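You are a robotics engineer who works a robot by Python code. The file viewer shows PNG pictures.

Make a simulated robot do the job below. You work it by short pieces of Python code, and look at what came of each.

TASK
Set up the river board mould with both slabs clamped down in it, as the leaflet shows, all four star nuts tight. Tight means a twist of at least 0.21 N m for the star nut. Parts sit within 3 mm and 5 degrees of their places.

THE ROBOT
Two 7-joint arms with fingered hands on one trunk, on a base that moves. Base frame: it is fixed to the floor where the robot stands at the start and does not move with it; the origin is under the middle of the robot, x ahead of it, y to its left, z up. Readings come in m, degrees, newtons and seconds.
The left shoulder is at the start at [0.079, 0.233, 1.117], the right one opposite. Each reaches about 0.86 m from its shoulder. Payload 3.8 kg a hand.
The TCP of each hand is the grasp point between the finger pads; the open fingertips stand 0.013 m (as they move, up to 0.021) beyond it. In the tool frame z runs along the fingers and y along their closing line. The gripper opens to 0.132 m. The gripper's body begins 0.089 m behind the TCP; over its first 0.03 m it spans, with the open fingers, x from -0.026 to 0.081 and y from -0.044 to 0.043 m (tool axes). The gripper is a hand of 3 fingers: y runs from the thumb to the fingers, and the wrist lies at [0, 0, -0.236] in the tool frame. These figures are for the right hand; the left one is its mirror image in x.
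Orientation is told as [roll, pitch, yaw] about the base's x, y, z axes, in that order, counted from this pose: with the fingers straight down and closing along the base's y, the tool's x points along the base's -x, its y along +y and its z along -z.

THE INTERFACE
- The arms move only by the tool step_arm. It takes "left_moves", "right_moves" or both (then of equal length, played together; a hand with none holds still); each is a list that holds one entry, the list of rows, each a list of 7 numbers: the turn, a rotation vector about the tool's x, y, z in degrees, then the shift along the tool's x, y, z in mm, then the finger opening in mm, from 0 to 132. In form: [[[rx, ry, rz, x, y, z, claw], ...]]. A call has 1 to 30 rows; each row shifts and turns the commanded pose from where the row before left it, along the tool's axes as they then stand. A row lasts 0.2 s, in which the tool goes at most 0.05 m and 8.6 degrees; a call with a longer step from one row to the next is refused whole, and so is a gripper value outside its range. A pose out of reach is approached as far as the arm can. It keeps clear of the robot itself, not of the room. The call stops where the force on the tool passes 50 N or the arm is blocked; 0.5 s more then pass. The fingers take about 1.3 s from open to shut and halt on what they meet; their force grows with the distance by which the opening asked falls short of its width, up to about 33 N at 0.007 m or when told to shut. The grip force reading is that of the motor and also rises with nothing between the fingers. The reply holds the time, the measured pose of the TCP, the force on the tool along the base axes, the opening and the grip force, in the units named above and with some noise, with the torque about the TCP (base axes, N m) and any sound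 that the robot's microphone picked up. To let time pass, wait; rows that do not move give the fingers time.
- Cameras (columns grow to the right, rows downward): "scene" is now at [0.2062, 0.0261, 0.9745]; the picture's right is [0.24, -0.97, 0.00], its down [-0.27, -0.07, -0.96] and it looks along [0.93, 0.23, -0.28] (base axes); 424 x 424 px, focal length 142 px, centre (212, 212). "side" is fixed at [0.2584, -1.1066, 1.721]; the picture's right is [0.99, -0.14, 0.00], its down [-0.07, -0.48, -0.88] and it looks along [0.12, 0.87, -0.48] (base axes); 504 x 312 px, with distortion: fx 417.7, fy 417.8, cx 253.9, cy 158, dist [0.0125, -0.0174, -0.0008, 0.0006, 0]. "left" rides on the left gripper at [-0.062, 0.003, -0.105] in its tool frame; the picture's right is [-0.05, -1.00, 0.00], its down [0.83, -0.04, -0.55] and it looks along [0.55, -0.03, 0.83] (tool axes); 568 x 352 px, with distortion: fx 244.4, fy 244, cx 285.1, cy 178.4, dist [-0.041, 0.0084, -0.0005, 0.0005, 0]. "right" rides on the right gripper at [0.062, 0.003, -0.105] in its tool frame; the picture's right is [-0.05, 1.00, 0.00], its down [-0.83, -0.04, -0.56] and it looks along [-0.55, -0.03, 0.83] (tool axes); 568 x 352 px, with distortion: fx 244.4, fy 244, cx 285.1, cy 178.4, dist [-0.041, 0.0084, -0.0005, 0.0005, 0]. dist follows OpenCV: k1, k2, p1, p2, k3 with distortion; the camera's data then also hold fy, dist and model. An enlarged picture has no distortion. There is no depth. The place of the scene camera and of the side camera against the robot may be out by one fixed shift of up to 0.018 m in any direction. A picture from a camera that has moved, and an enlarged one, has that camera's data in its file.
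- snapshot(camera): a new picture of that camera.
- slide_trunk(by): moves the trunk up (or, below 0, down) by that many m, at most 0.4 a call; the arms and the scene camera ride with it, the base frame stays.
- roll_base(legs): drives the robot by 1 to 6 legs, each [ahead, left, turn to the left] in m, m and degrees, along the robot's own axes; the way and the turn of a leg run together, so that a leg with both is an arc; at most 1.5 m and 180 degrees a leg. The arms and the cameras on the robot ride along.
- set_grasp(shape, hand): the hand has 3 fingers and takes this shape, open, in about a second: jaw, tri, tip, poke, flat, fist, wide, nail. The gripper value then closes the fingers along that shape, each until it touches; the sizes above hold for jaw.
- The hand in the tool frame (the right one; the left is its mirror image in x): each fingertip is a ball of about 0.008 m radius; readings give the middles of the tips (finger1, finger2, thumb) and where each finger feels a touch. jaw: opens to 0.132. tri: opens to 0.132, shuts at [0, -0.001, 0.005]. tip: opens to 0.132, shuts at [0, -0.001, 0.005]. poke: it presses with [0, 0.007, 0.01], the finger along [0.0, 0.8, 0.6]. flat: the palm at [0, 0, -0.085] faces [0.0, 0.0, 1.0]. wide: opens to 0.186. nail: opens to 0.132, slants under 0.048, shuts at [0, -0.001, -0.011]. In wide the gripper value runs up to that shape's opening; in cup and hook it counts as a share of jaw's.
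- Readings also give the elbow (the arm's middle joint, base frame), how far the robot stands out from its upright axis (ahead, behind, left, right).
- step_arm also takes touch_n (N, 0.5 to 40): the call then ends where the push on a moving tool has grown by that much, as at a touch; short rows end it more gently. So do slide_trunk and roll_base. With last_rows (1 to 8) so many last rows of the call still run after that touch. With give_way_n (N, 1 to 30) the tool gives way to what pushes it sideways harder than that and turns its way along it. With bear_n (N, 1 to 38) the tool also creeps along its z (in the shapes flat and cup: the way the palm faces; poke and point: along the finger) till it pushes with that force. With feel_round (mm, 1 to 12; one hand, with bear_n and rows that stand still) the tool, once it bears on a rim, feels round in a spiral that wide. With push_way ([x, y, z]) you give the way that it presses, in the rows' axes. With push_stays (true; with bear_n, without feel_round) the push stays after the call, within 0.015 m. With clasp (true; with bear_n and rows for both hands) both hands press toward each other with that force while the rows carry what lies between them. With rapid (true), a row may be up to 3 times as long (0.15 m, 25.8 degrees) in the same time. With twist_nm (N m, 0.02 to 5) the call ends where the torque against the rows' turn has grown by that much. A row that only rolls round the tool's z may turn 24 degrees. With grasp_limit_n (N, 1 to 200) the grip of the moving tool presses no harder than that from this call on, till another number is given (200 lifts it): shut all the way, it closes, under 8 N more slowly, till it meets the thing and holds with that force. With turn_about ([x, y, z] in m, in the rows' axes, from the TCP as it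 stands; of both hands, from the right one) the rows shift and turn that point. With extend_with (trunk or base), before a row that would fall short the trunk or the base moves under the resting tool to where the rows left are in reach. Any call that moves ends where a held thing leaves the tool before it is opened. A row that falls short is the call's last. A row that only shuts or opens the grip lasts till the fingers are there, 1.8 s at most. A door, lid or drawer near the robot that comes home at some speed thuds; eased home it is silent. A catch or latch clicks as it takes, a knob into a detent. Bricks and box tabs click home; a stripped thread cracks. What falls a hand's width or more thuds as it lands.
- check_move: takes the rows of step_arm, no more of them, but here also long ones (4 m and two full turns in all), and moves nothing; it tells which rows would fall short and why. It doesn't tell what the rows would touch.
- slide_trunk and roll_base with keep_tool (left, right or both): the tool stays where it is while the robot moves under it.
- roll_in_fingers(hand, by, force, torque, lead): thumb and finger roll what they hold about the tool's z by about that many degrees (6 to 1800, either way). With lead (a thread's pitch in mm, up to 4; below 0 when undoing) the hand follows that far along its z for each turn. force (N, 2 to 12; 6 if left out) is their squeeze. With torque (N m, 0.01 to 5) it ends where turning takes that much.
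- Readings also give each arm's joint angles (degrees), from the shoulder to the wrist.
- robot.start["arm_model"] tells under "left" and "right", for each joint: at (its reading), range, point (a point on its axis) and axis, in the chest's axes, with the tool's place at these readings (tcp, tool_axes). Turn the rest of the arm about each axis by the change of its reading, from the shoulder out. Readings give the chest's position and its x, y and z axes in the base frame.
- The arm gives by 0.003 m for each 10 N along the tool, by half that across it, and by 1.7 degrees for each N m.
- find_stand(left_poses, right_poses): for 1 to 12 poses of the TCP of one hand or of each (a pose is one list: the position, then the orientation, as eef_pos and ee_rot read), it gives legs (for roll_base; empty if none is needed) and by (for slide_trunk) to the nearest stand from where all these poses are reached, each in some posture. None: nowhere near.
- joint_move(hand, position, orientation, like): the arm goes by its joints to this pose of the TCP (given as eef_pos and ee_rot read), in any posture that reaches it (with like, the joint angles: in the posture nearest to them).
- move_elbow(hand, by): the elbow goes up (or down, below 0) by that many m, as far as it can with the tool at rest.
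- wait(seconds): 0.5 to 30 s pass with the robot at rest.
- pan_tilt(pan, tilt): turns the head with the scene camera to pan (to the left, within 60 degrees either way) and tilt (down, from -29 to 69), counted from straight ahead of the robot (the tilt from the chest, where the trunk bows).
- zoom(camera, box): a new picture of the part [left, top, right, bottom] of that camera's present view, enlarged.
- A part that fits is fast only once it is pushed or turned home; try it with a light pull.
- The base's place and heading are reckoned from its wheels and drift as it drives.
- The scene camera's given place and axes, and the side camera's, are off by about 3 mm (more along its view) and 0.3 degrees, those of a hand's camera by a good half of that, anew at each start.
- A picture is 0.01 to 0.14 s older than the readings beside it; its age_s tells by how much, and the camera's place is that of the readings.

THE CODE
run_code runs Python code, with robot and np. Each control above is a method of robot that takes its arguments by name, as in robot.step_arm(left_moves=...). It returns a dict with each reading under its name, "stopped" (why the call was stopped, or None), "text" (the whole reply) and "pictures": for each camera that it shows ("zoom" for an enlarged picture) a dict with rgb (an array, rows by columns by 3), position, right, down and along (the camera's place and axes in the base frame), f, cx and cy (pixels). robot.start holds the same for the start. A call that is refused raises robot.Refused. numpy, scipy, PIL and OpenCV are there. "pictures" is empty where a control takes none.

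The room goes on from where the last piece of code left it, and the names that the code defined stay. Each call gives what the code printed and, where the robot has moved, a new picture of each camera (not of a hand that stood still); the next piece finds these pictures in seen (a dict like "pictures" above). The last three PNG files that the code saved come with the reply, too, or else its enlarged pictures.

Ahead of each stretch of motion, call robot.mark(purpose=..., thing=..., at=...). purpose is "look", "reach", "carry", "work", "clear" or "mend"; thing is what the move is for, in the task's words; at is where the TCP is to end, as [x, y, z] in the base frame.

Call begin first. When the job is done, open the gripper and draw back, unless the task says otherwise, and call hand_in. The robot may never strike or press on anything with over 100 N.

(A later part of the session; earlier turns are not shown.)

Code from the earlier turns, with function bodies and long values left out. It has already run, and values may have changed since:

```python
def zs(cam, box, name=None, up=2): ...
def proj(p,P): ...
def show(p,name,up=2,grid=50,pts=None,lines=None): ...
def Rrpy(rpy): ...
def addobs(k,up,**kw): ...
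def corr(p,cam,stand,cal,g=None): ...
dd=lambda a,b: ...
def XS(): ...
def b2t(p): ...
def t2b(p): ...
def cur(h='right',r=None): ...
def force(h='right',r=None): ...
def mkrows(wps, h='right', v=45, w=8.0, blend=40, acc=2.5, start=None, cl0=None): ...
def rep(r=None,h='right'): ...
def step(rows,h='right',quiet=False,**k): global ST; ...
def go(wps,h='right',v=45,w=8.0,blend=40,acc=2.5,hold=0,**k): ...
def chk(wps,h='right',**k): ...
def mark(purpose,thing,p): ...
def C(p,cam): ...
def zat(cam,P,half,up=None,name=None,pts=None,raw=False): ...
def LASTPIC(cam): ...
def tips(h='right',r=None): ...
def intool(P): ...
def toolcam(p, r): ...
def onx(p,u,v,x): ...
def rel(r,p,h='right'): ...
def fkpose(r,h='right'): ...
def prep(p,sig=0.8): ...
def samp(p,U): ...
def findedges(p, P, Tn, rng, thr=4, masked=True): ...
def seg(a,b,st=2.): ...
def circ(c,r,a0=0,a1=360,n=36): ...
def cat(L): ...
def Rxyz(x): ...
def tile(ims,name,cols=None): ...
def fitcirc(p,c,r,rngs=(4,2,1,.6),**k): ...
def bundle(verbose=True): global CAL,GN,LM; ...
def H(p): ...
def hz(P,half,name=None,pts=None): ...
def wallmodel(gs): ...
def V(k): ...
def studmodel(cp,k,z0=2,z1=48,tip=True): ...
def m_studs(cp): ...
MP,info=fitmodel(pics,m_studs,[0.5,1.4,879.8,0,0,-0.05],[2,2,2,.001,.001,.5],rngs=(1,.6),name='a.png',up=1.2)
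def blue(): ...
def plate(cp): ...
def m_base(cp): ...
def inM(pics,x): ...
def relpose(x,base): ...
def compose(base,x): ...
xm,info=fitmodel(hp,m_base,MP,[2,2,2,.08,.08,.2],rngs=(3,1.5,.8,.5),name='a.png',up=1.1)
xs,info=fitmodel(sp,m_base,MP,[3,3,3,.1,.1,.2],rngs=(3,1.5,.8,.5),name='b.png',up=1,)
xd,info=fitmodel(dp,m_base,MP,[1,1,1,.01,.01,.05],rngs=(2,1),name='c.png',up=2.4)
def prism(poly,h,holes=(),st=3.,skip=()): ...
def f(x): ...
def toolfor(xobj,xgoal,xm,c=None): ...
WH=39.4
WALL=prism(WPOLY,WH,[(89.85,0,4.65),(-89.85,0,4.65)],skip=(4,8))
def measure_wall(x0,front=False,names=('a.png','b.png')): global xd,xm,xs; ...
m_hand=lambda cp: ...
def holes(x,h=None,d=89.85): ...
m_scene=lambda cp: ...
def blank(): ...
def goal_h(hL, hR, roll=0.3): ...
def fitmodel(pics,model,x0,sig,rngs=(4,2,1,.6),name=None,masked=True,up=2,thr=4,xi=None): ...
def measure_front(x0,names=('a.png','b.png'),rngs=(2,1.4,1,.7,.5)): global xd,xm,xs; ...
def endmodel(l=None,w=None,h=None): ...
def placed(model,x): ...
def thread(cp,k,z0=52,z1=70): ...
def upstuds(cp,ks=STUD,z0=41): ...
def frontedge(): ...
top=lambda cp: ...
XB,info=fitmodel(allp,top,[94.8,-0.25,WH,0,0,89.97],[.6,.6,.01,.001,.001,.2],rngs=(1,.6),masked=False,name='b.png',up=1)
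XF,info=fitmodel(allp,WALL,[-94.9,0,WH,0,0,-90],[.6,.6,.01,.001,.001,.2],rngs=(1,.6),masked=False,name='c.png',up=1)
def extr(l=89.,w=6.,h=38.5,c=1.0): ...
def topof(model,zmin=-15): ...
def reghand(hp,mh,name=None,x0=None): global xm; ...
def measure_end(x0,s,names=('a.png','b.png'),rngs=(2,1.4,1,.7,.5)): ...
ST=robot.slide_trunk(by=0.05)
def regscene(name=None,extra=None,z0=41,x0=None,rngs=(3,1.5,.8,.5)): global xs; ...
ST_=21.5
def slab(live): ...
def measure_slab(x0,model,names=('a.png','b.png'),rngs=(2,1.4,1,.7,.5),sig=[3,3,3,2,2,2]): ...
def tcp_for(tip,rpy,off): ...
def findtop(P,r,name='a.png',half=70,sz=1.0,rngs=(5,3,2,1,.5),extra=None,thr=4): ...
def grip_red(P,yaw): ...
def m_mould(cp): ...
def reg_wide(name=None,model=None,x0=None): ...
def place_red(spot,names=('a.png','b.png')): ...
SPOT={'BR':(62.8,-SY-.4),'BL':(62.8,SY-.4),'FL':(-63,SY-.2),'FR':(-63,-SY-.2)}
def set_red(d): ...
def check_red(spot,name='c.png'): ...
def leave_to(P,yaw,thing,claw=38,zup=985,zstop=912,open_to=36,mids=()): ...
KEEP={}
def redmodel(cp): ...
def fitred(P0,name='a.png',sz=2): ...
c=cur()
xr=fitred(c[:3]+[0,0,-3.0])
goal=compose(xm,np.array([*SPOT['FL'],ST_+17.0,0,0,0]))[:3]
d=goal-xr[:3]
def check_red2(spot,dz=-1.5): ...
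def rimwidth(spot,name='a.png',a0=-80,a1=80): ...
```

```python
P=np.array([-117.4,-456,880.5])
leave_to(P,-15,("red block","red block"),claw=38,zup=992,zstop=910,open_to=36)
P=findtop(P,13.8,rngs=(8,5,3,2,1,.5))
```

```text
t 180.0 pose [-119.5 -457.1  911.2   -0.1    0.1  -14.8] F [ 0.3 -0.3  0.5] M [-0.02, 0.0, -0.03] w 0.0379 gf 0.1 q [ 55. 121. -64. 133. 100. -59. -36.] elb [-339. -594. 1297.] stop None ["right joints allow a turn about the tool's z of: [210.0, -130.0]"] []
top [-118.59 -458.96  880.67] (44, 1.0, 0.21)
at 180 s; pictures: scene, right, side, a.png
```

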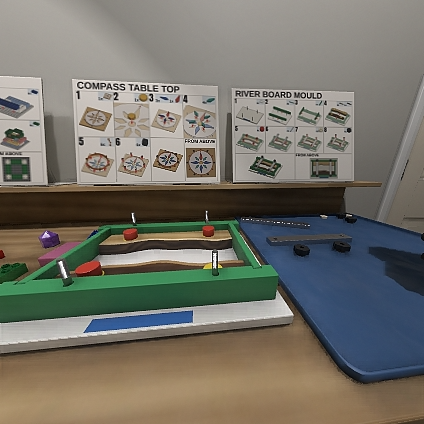

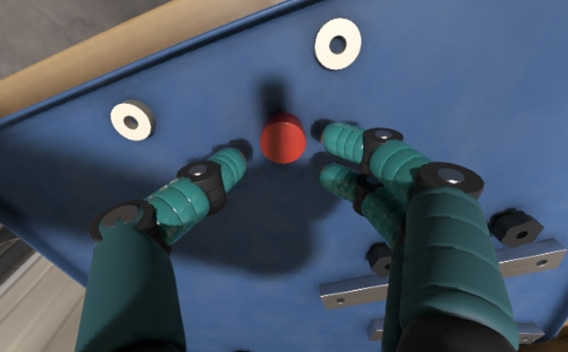

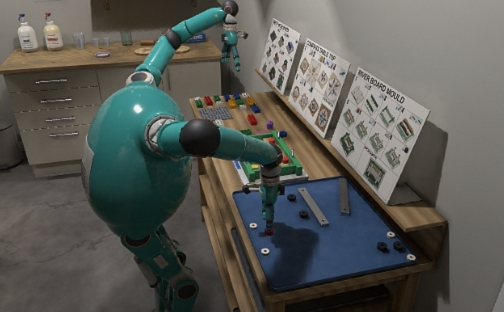

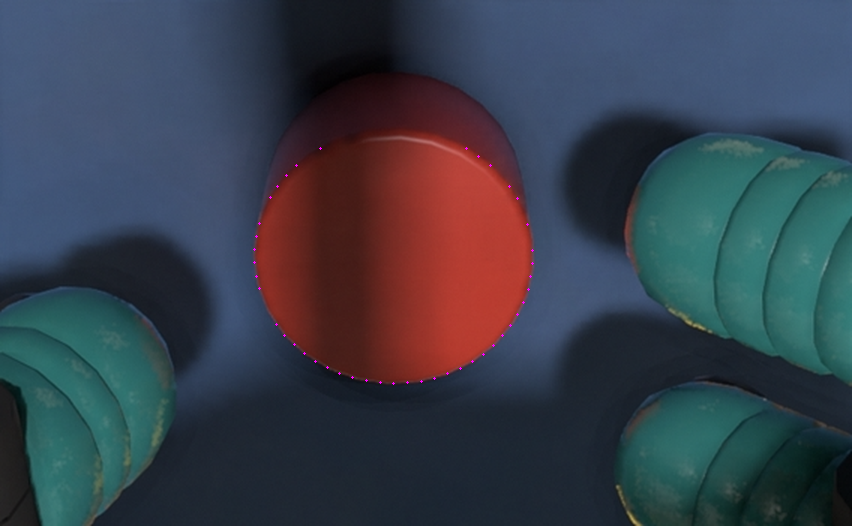

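```python
MEAS={}
for k,ap in (('w1',[-158.2,-415.1,870.6]),('w2',[-156,-544.9,870.6])):
    q=hz(np.array(ap),60); KEEP[k]=q
    x,info=fitmodel([q],cat([circ([0,0,0],12,n=48),circ([0,0,0],4.5,n=24)]),ap+[0,0,0],[4,4,1,1e-3,1e-3,1e-3],rngs=(5,3,2,1,.5),name=k+'.png',up=1.2); print(k,x.round(2),info); MEAS[k]=x[:3]
KEEP['barsA']=H(zs('right',[300,186,568,352]))
grip_red(P-[0,0,1.0],-15)
assert 0.017<ST['right_grip_width']<0.024
mark("carry","red block",[-62,-88,918])
go([[-115,-450,985,0,0,-15],[-63,-89.5,988,0,0,-15],[None,None,931]],v=40,w=7.5,blend=[45,22])
reg_wide(); c=cur(); xr=fitred(c[:3]+[0,0,-1.0])
goal=compose(xm,np.array([*SPOT['FR'],ST_+17.0,0,0,0]))[:3]; d=goal-xr[:3]; print(d)
```

```text
w1 [-159.08 -415.47  870.2    -0.      0.     -0.  ] (71, 1.0, 0.31)
w2 [-156.83 -545.84  870.65   -0.     -0.      0.  ] (72, 1.0, 0.2)
t 182.5 pose [-118.1 -459.8  880.8   -0.1   -0.3  -15.2] F [ 0.6 -0.2 -0.1] M [-0.03, 0.0, 0.01] w 0.0203 gf 13.9 q [ 52. 118. -66. 132.  94. -55. -34.] elb [-321. -599. 1285.] stop None ["right joints allow a turn about the tool's z of: [200.0, -130.0]"] [('right_touch', [[0.0079, 0.0132, 0.0051], [-0.0083, 0.0124, 0.0053], [0.0008, -0.0104, 0.0039]])]
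[[0.0125, 0.0192, 0.0053], [-0.0117, 0.017, 0.0051], [0.0001, -0.0183, 0.0036]]
t 186.0 pose [-60.4 -90.6 931.5   0.3   0.3 -15. ] F [-0.1  0.7 -0.2] M [0.01, -0.01, -0.05] w 0.0204 gf 14.2 q [ 86.  48. -62. 116.  86. -97.  20.] elb [ -68. -389. 1133.] stop None ["right joints allow a turn about the tool's z of: [150.0, -190.0]"] [('right_touch', [[0.0079, 0.0142, 0.0047], [-0.0077, 0.014, 0.0057], [-0.0003, -0.0109, 0.0042]])]
hand [-0.41  1.56  0.75 -0.01  0.02  0.03] (552, 0.89, 0.31)
red [-60.82 -88.61 931.51  -0.53   0.58   0.  ] (54, 1.0, 0.16)
[ -1.9536   1.5814 -12.5818]
at 186 s; pictures: scene, right, side, w1.png, w2.png, a.png
```

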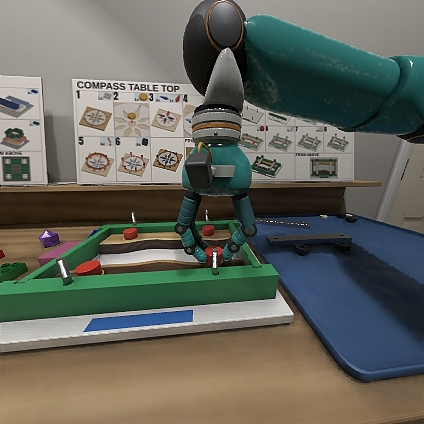

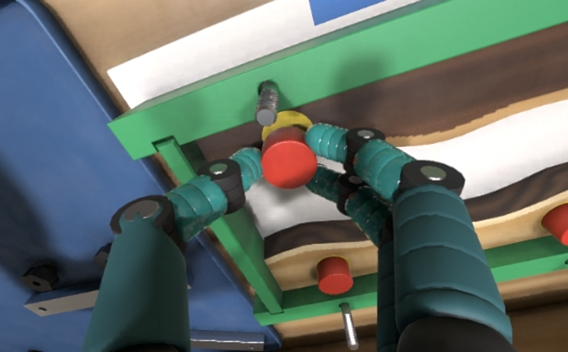

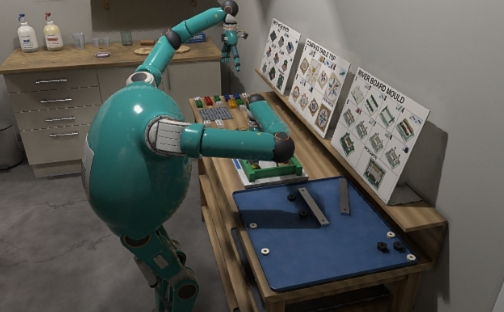

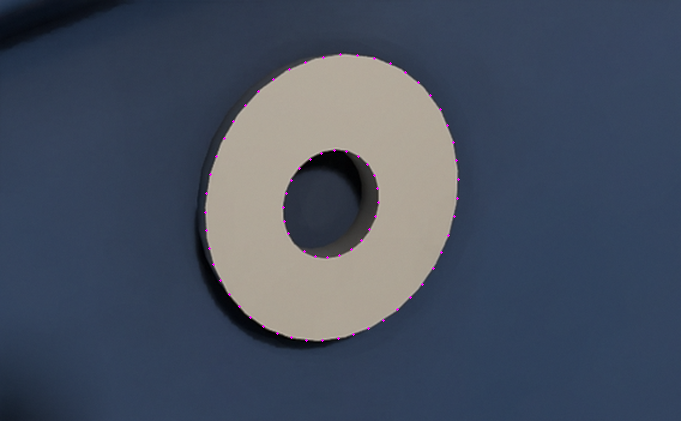

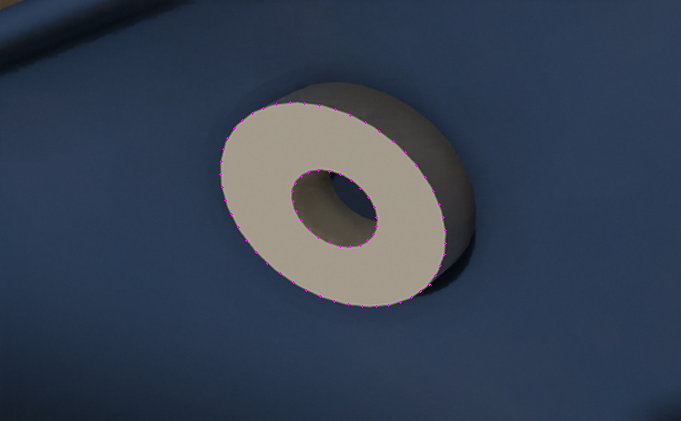

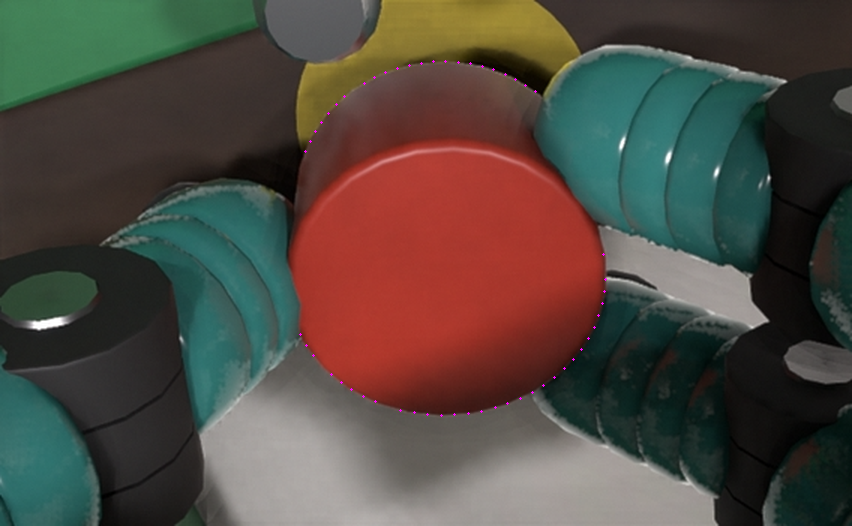

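```python
set_red(d); reg_wide(); o=rimwidth(SPOT['FR'])
```

```text
t 187.8 pose [-63.7 -87.9 919.3   0.1   0.3 -15.2] F [-0.1  1.   0.2] M [-0.02, -0.02, 0.0] w 0.0204 gf 13.6 q [ 85.  47. -62. 116.  85. -96.  20.] elb [ -66. -386. 1128.] stop stopped in row 6 (right hand): the force on the tool changed by as much as was asked; the commanded pose now lies on the row's line, as far along as the tool got ["right joints allow a turn about the tool's z of: [150.0, -190.0]", "stopped in row 6 (right hand): the force on the tool changed by as much as was asked; the commanded pose now lies on the row's line, as far along as the tool got"] [('right_touch', [[0.0087, 0.0136, 0.0049], [-0.0079, 0.0126, 0.0047], [-0.0001, -0.0112, 0.004]])]
hand [-1.05  1.66  1.7  -0.02 -0.04 -0.01] (430, 0.87, 0.25)
[[134.    15.15  15.35]
 [144.    15.1   15.5 ]
 [154.    15.1   15.6 ]
 [164.    15.05  15.4 ]]
at 188 s; pictures: scene, right, side, a.png
```

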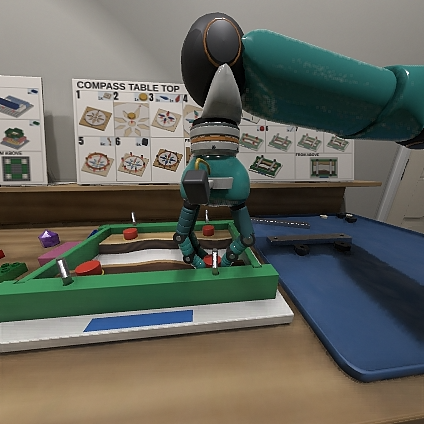

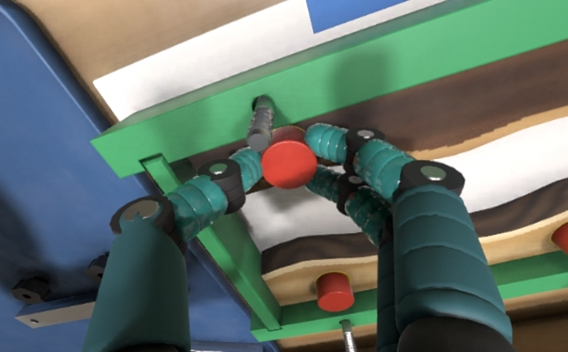

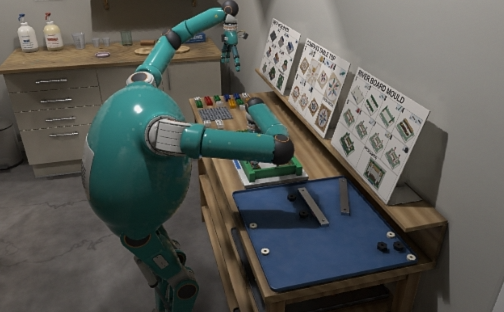

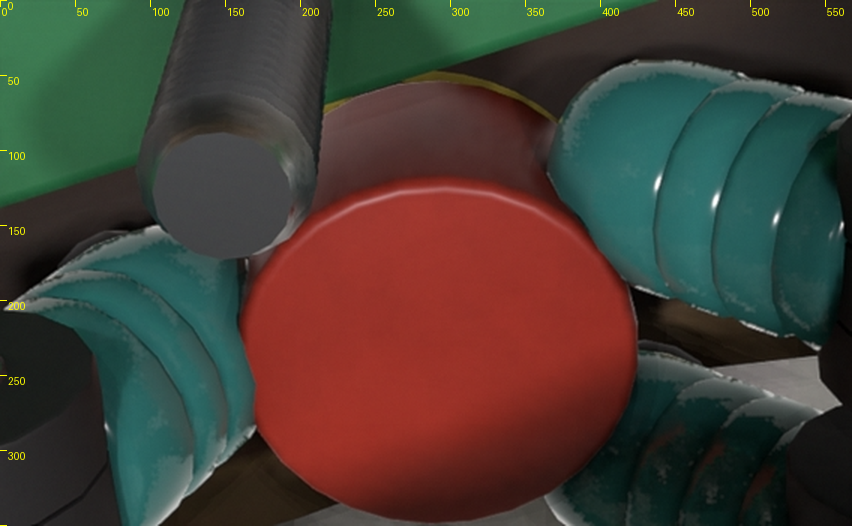

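```python
BL_,BW_,BH_,BD_=225,28,13.3,94.9
def barmodel(cp,L=None,W=None,Hh=None):
    L=L or BL_; W=W or BW_; Hh=Hh or BH_
    c=[(-L/2,-W/2),(L/2,-W/2),(L/2,W/2),(-L/2,W/2)]; out=[]
    for i in range(4):
        a,b=np.array(c[i]),np.array(c[(i+1)%4]); t=(b-a)/np.linalg.norm(b-a); n=np.array([t[1],-t[0]]); side=(cp[:2]-a)@n>0
        N=max(6,int(np.linalg.norm(b-a)/3)); s=np.linspace(.03,.97,N)[:,None]; Pp=a+s*(b-a); T=np.tile([*t,0],(N,1))
        if cp[2]>0 or side: out.append((np.c_[Pp,np.zeros(N)],T))
        if cp[2]<-Hh or side: out.append((np.c_[Pp,np.full(N,-Hh)],T))
    if cp[2]>5: out+=[circ([s*BD_,0,0],5,n=24) for s in(-1,1)]
    return cat(out)
xb1,info=fitmodel([KEEP['bars1'],KEEP['barsA']],barmodel,[72,-364.8,876.6,0,0,89.5],[4,4,1,.01,.01,2],rngs=(5,3,2,1,.5),name='a.png',up=1.5); print(xb1.round(2),info)
xb2,info=fitmodel([KEEP['bars2'],KEEP['barsA']],barmodel,[207.6,-332.5,876.6,0,0,66.4],[4,4,1,.01,.01,2],rngs=(5,3,2,1,.5),name='b.png',up=1.5); print(xb2.round(2),info)
```

```text
[  72.   -362.43  875.37   -0.      0.     89.69] (248, 0.92, 0.18)
[ 207.61 -331.08  876.05    0.      0.     66.55] (139, 0.65, 0.6)
at 188 s; pictures: a.png, b.png
```

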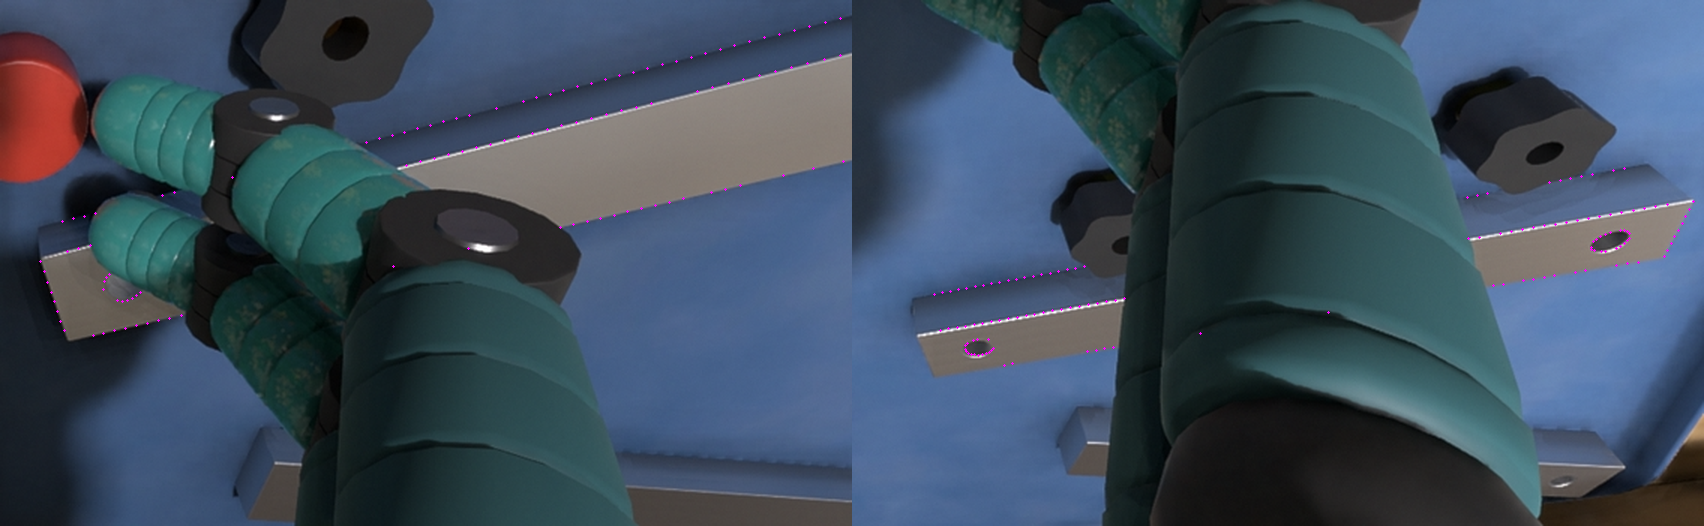

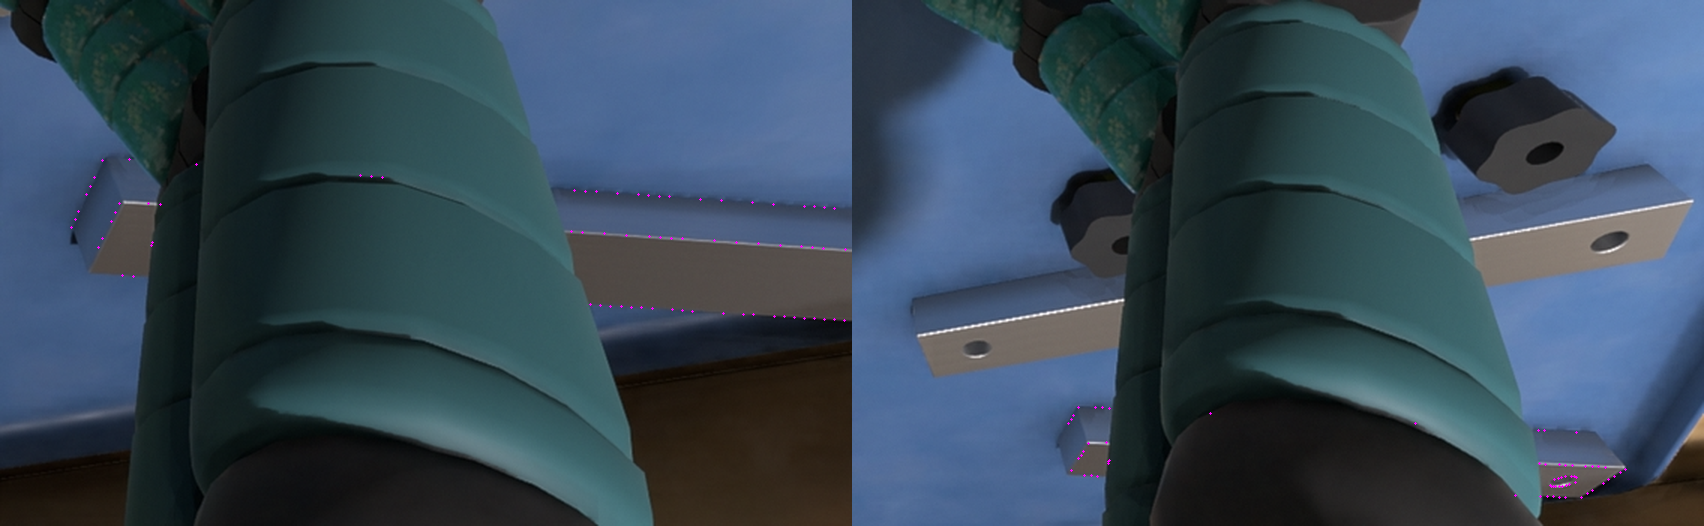

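```python
P=np.array([72.5,-362.6,876])
leave_to(P,-90.3,("red block","clamp bar"),claw=42,zup=988,zstop=903,open_to=36)
BAR=prism([(-112.5,-14),(112.5,-14),(112.5,14),(-112.5,14)],12.5,holes=[(-94.9,0,5),(94.9,0,5)])
hp=[hz([72,-290,870],110),hz([72,-365,870],80),hz([72,-455,870],45)]
xb1,info=fitmodel(hp,BAR,xb1,[4,4,1.5,.01,.01,2],rngs=(5,3,2,1,.5),name='a.png',up=1.2); print(xb1.round(2),info)
```

```text
t 192.6 pose [  74.8 -362.9  902.8    0.    -0.1  -89.8] F [-1.4  0.7 -0.4] M [0.0, 0.0, 0.0] w 0.0419 gf 0.1 q [ 72.  80. -59.  96.  90. -85.  43.] elb [-160. -545. 1164.] stop None ["right joints allow a turn about the tool's z of: [120.0, -210.0]"] []
[  71.22 -362.34  876.07   -0.      0.     89.56] (150, 0.8, 0.24)
at 193 s; pictures: scene, right, side, a.png
```

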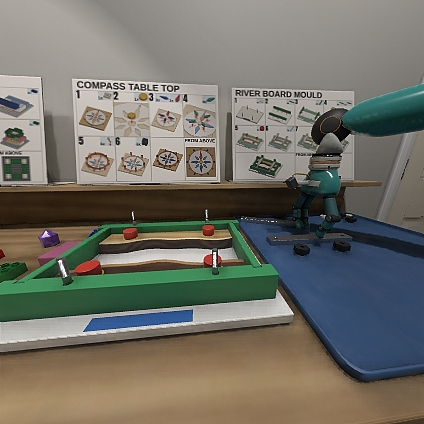

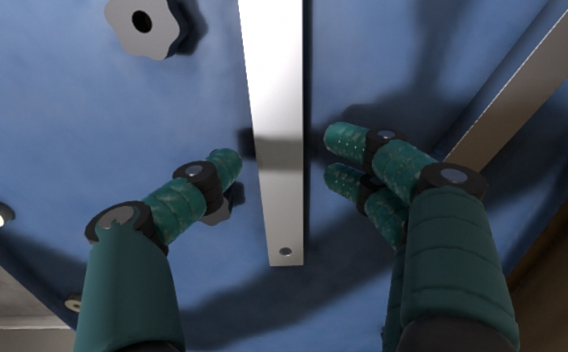

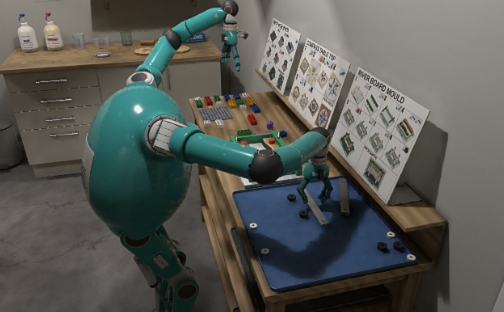

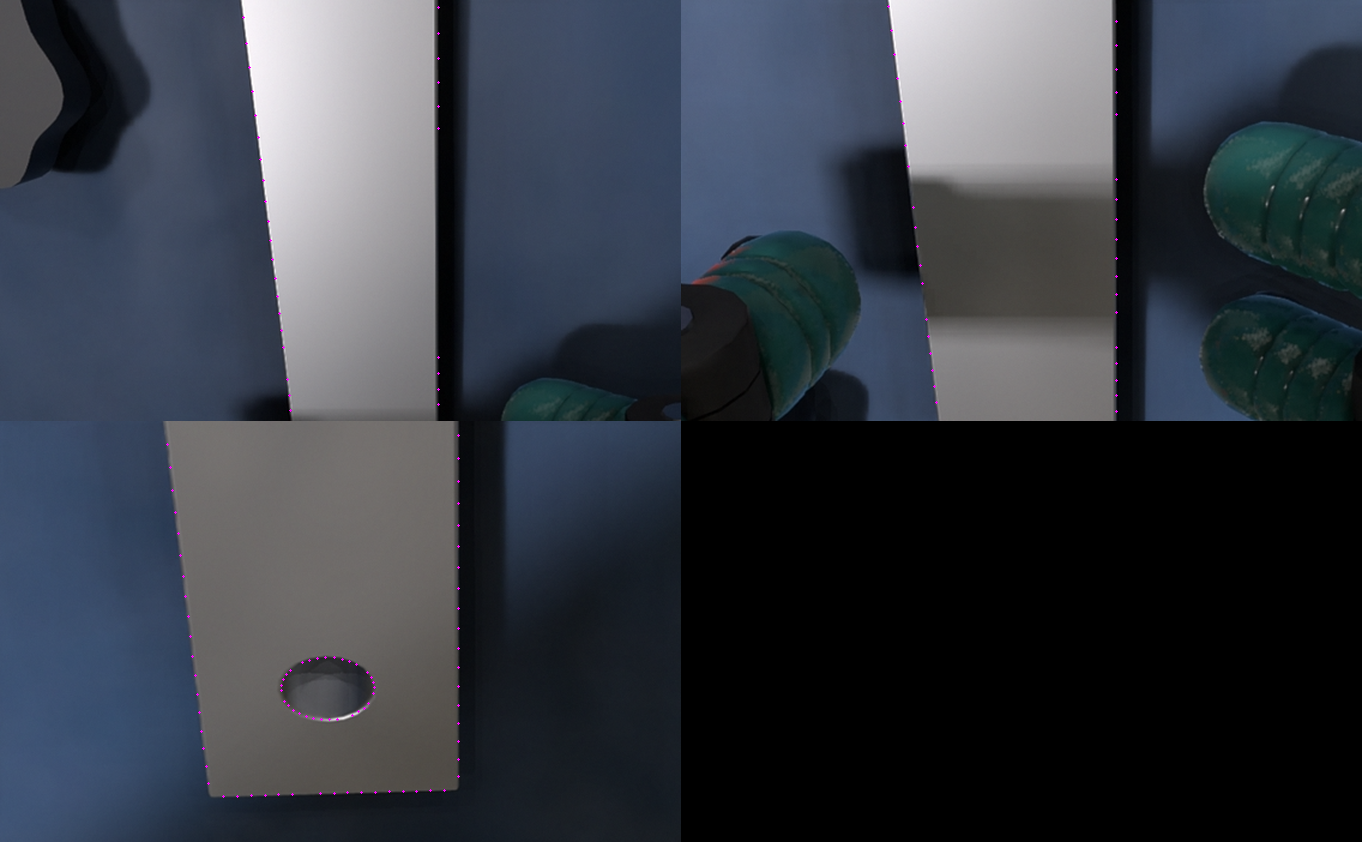

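```python
hp=[hz([207,-332,870],80),hz([235,-270,870],70)]
xb2,info=fitmodel(hp+[KEEP['bars2'],KEEP['barsA']],BAR,xb2,[4,4,.5,.01,.01,2],rngs=(4,3,2,1,.5),name='b.png',up=1.0); print(xb2.round(2),info)
c=cur(); Rm=Rrpy(c[3:])
T=lambda p: c[:3]+np.array([[-1,0,0],[0,1,0],[0,0,-1]])@np.array(p) @ Rm.T
pts=[c[:3]+Rm@np.array([0,y,-z]) for z in (89,119,138,170,200,236) for y in(-44,0,44)]
q=zat('side',c[:3]+[30,0,120],75,name='a.png',pts=pts+[[195,y,z] for y in(-300,-400,-500,-600,-707) for z in(993,1007)])
q=zat('scene',c[:3]+[0,0,100],70,name='c.png',pts=pts+[[195,y,z] for y in(-200,-300,-400,-500,-600,-707) for z in(993,1007)])
```

```text
[ 207.55 -331.56  876.1     0.     -0.     66.28] (242, 0.85, 0.43)
at 193 s; pictures: b.png, a.png, c.png
```

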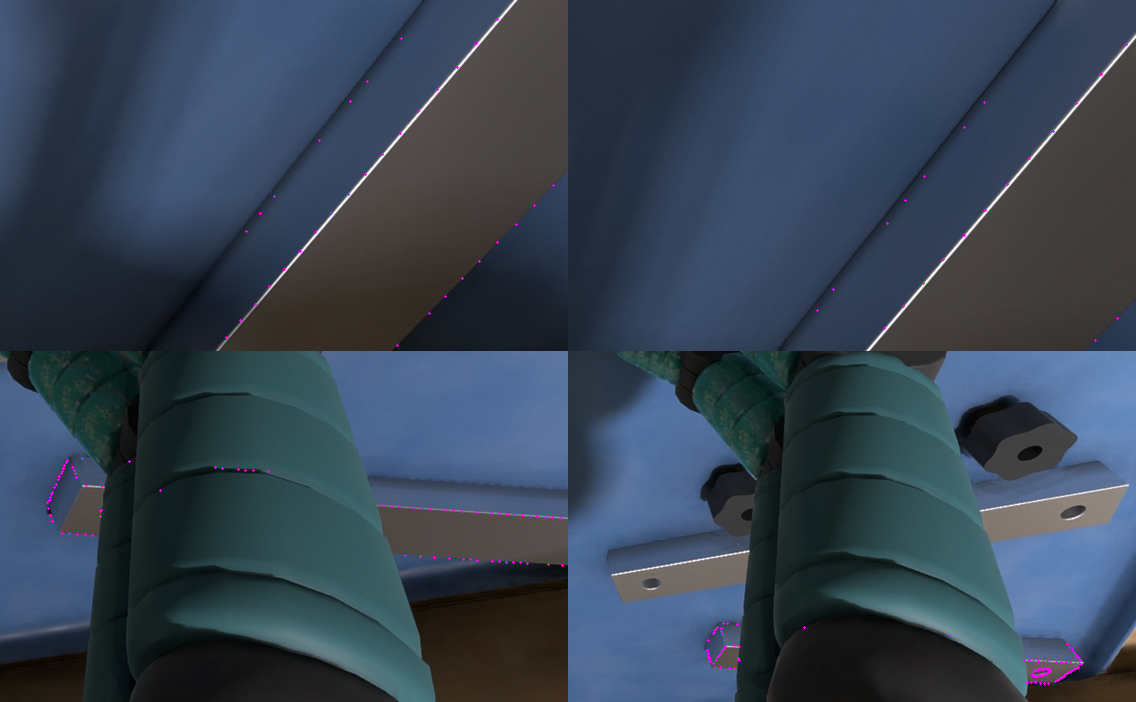

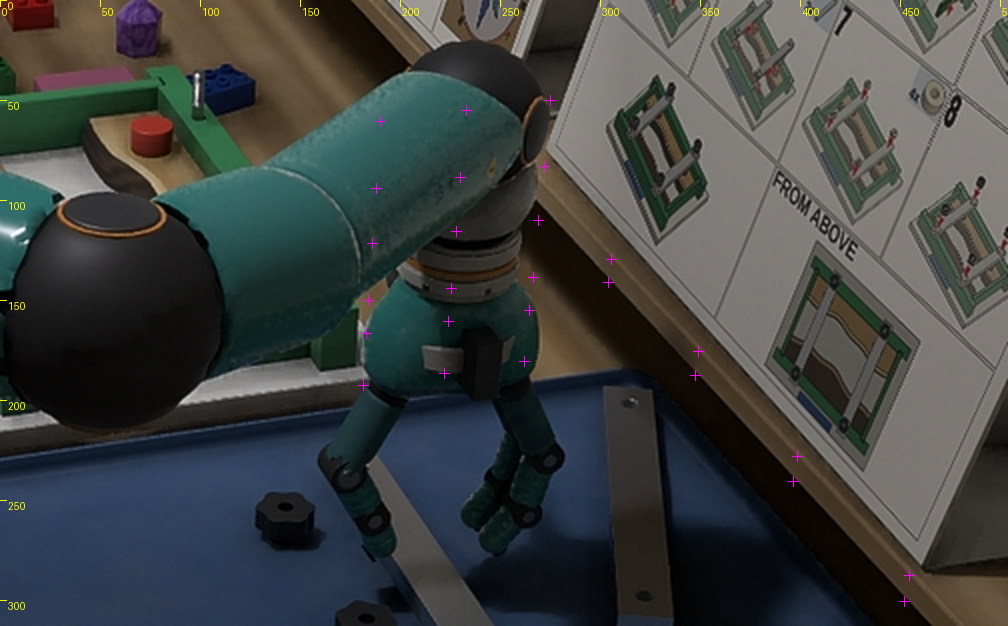

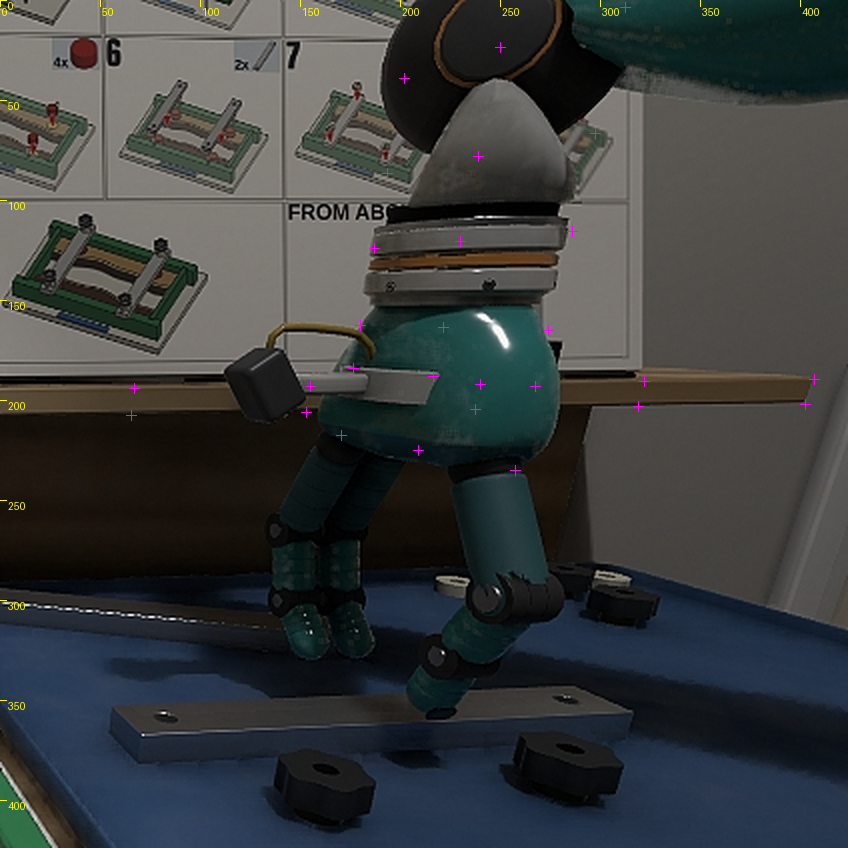

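```python
mark("reach","clamp bar",[71.5,-362.4,877.5])
t1=[71.6,-362.4,883,0,0,-90.4]; t2=[71.6,-362.4,874.5,0,0,-90.4]
rows,_=mkrows([t1+[38]],v=8,acc=1.2); rows1,_=mkrows([t2+[38]],v=2.2,acc=0,start=np.array(t1),cl0=38)
step(rows+rows1+[[0,0,0,0,0,-0.5,38]],touch_n=2.5,last_rows=1)
step([[0,0,0,0,0,0,0]],grasp_limit_n=200); print(ST['right_fingertips'])
```

```text
t 195.1 pose [  70.9 -361.7  879.9    0.     0.   -90.4] F [ 0.6 -0.1  1.5] M [-0.01, -0.01, 0.01] w 0.039 gf 0.0 q [ 70.  79. -59.  97.  88. -82.  44.] elb [-160. -546. 1157.] stop stopped in row 9 (right hand): the force on the tool changed by as much as was asked; the commanded pose now lies on the row's line, as far along as the tool got ["right joints allow a turn about the tool's z of: [120.0, -210.0]", "stopped in row 9 (right hand): the force on the tool changed by as much as was asked; the commanded pose now lies on the row's line, as far along as the tool got"] []
t 195.8 pose [  71.2 -361.9  880.1    0.     0.   -90.4] F [ 1.  -0.4  2. ] M [0.01, 0.01, 0.02] w 0.0269 gf 0.5 q [ 70.  79. -59.  97.  88. -82.  44.] elb [-162. -545. 1158.] stop None ["right joints allow a turn about the tool's z of: [120.0, -210.0]"] [('right_touch', [[0.0125, 0.0149, 0.0052], [-0.0108, 0.0148, 0.0046], [0.0002, -0.0199, 0.0107]])]
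[[0.0121, 0.0217, 0.0055], [-0.0117, 0.0218, 0.0046], [0.0001, -0.0212, 0.0032]]
at 196 s; pictures: scene, right, side
```

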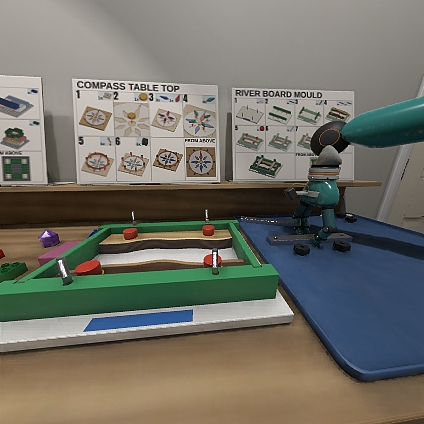

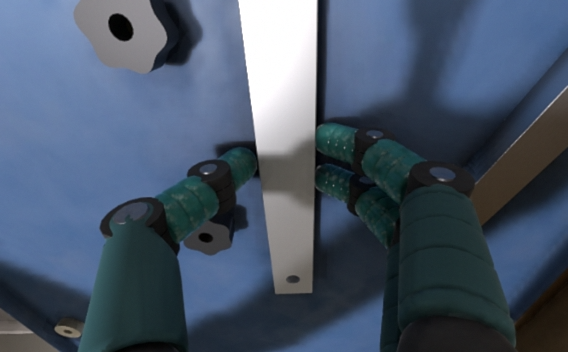

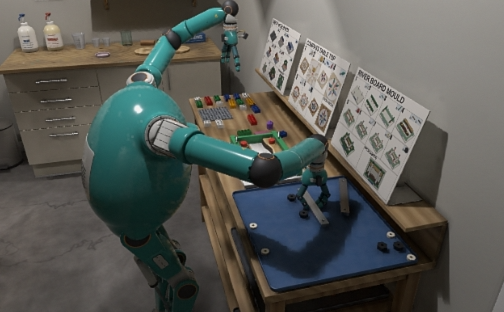

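```python
ST=robot.wait(seconds=0.5); rep(); print(ST['right_fingertips'])
c=cur(); q=hz(c[:3]-[0,0,5],90,'a.png'); q=zat('scene',c[:3]-[0,0,0],18,name='b.png'); q=zat('side',c[:3],30,name='c.png')
```

```text
t 196.3 pose [  70.9 -361.8  879.4    0.     0.   -90.4] F [0.3 0.8 0. ] M [-0.02, 0.01, 0.03] w 0.0258 gf 33.2 q [ 70.  79. -59.  97.  88. -82.  44.] elb [-162. -546. 1156.] stop None [] [('right_touch', [[0.012, 0.0156, 0.004], [-0.0106, 0.0147, 0.0052], [0.0002, -0.0133, 0.0026]])]
[[0.0118, 0.0206, 0.004], [-0.0124, 0.021, 0.0048], [-0.0007, -0.0185, 0.0027]]
at 196 s; pictures: scene, side, a.png, b.png, c.png
```

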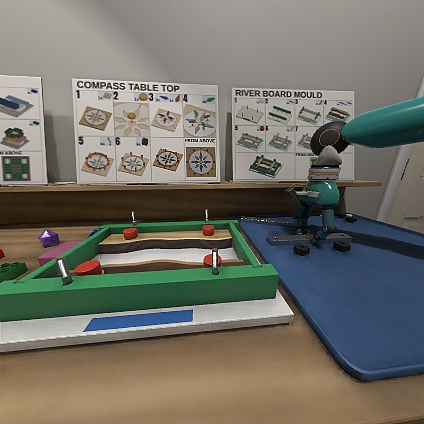

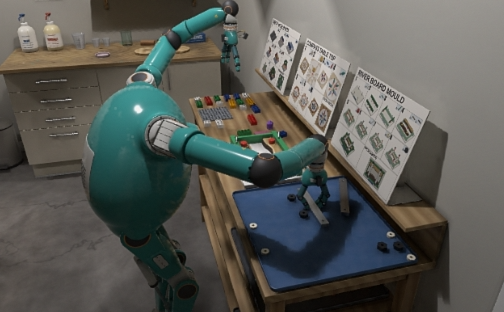

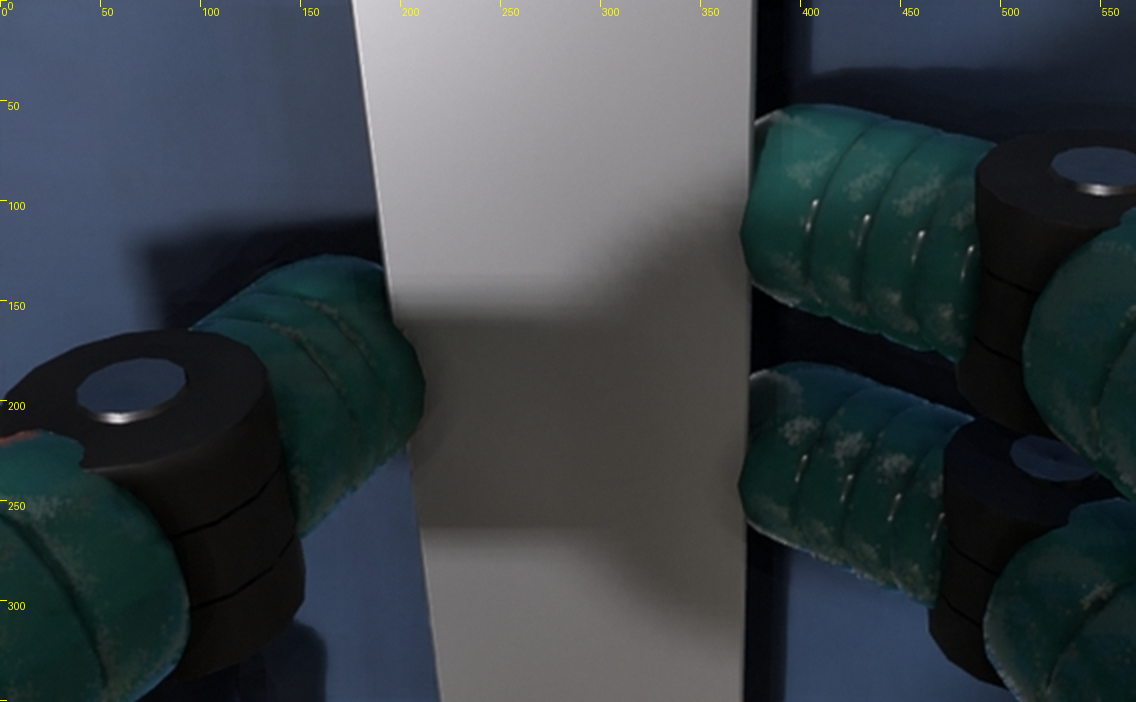

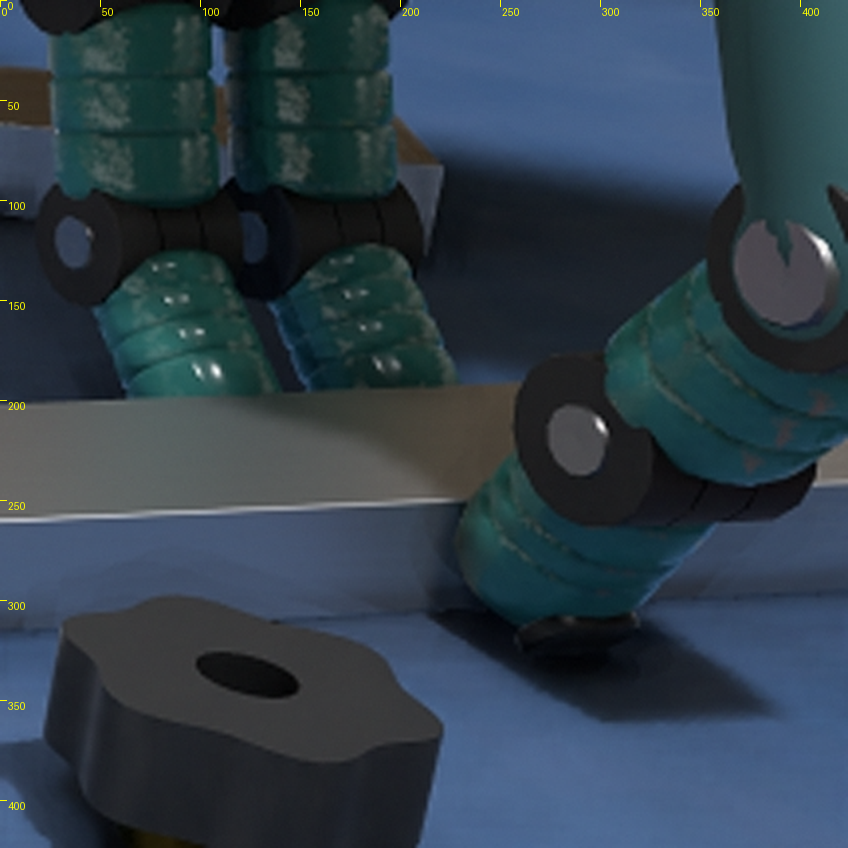

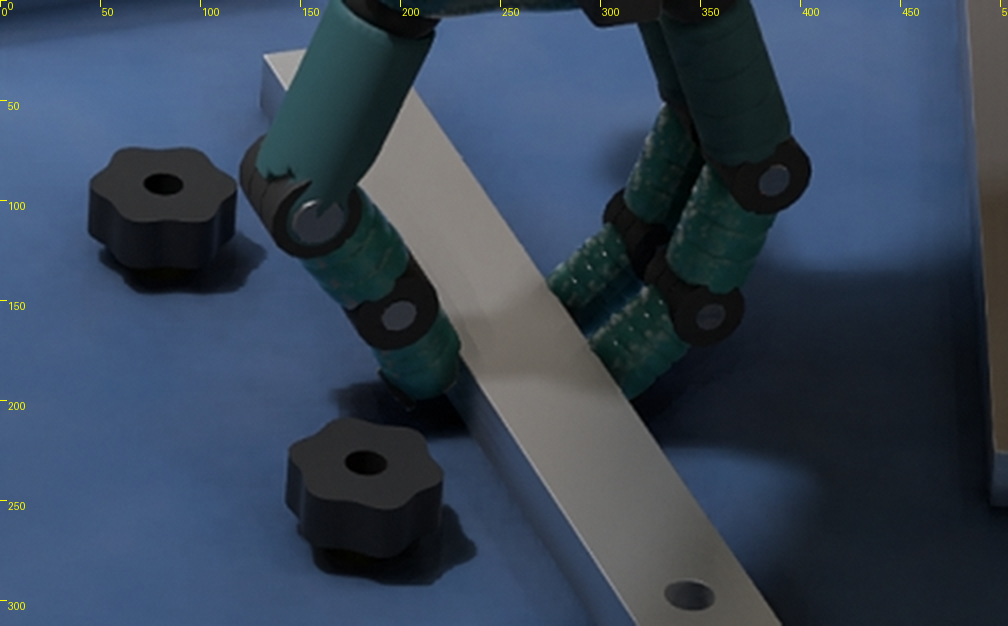

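```python
mark("carry","clamp bar",[1,91.5,936])
go([[71,-362,990,0,0,-88],[20,-120,995,0,0,-30],[0.5,91,992,0,0,0],[None,None,981]],v=36,w=6,blend=[45,60,12])
```

```text
t 200.9 pose [  2.9  90.5 980.2  -0.1  -0.1  -0.1] F [-0.5 -0.4 -2.7] M [-0.03, -0.02, 0.02] w 0.0257 gf 33.3 q [104.  18. -65.  69.  87. -98.  -8.] elb [ -65. -197. 1177.] stop None ["right joints allow a turn about the tool's z of: [180.0, -160.0]"] [('right_touch', [[0.0121, 0.0159, 0.0043], [-0.0104, 0.0161, 0.0042], [-0.0005, -0.0116, 0.0028]])]
at 201 s; pictures: scene, right, side
```

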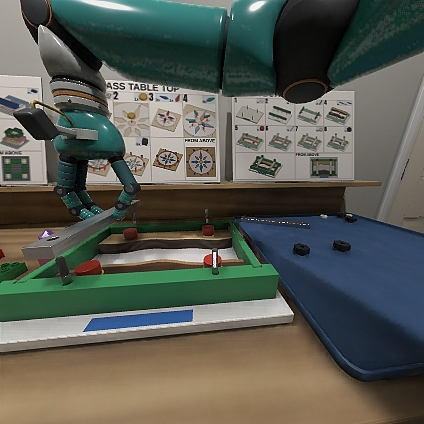

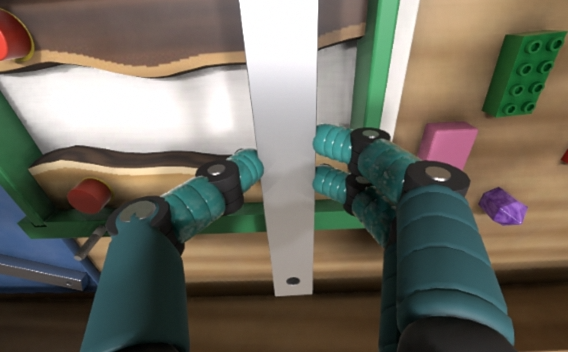

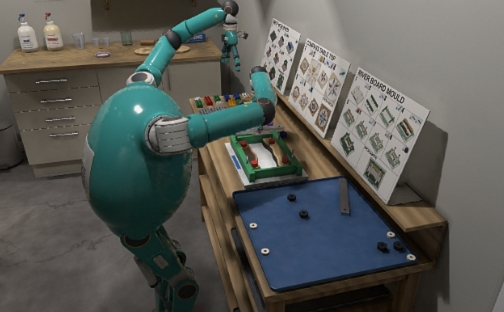

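```python
print(xd-MP, xs-MP)
def m_open(cp):
    return cat([topof(placed(WALL,XB),WH-1)(cp),topof(placed(WALL,XF),WH-1)(cp)]+upstuds(cp,KS)+plate(cp)+blue())
def measure_bar(x0,side=1,names=('a.png','b.png','c.png'),rngs=(3,2,1.4,1,.7,.5),hh=None):
    global xm,xs,KS
    KS=['BR','FR'] if side>0 else []
    reg_wide(names[1],m_open)
    zt=x0[2]-12.5
    sp=[zat('scene',[-95,90,935],35),zat('scene',[-95,-90,935],35),zat('scene',[95,-90*side,935],25),zat('scene',[-120,0,880],70)]
    ks=['FL','FR','BR' if side>0 else 'BL']
    xs,info=fitmodel(sp,lambda cp: cat(upstuds(cp,ks)+blue()),MP+[0.1,.7,.1,0,0,0],[2,2,2,.1,.1,.1],rngs=(2,1.5,.8,.5),name=names[2],up=1.0,xi=xs); print('scene',(xs-MP).round(2),info)
    Pw=compose(MP,np.array(x0,float))[:3]
    hw=[hz(Pw+[-35,0,0],110),hz(Pw+[95,0,0],45)]
    sw=[zat('scene',Pw+[-90,0,-12],40),zat('scene',Pw+[70,0,-12],35)]
    dw=[zat('side',Pw+[0,0,-10],42)]
    allp=inM(hw,xm)+inM(sw,xs)+inM(dw,xd)
    x,info=fitmodel(allp,BAR,x0,[3,3,3,2,2,2],rngs=rngs,name=names[0],up=1.1,masked=True); print('bar',x.round(2),info)
    print('holes bottom rel. studs',(holes(x,12.5,94.9)-[[-94.95,side*89.85,0],[94.95,side*89.85,0]]).round(2).tolist())
    return x
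c=cur(); x0=[c[0]-MP[0]-0.8,c[1]-MP[1]+1,c[2]-MP[2]-3.5,0,0,0]; print(x0)
xb=measure_bar(x0,1)
```

```text
[-0.1577 -0.6016  0.0676 -0.0001 -0.0001  0.0054] [-0.3329  0.6865  0.6816 -0.0167 -0.0086 -0.0194]
[np.float64(1.5057621802875631), np.float64(90.0783800170303), np.float64(97.0628371153615), 0, 0, 0]
hand [ 1.18  0.36  2.    0.   -0.    0.01] (284, 0.9, 0.2)
scene [-0.13  0.59  0.76 -0.02  0.03 -0.  ] (204, 0.89, 0.3)
bar [ 0.65 89.45 97.95 -1.67 -0.41 -0.15] (474, 0.83, 0.5)
holes bottom rel. studs [[0.79, -0.52, 84.78], [0.68, -1.01, 86.14]]
at 201 s; pictures: b.png, c.png, a.png
```

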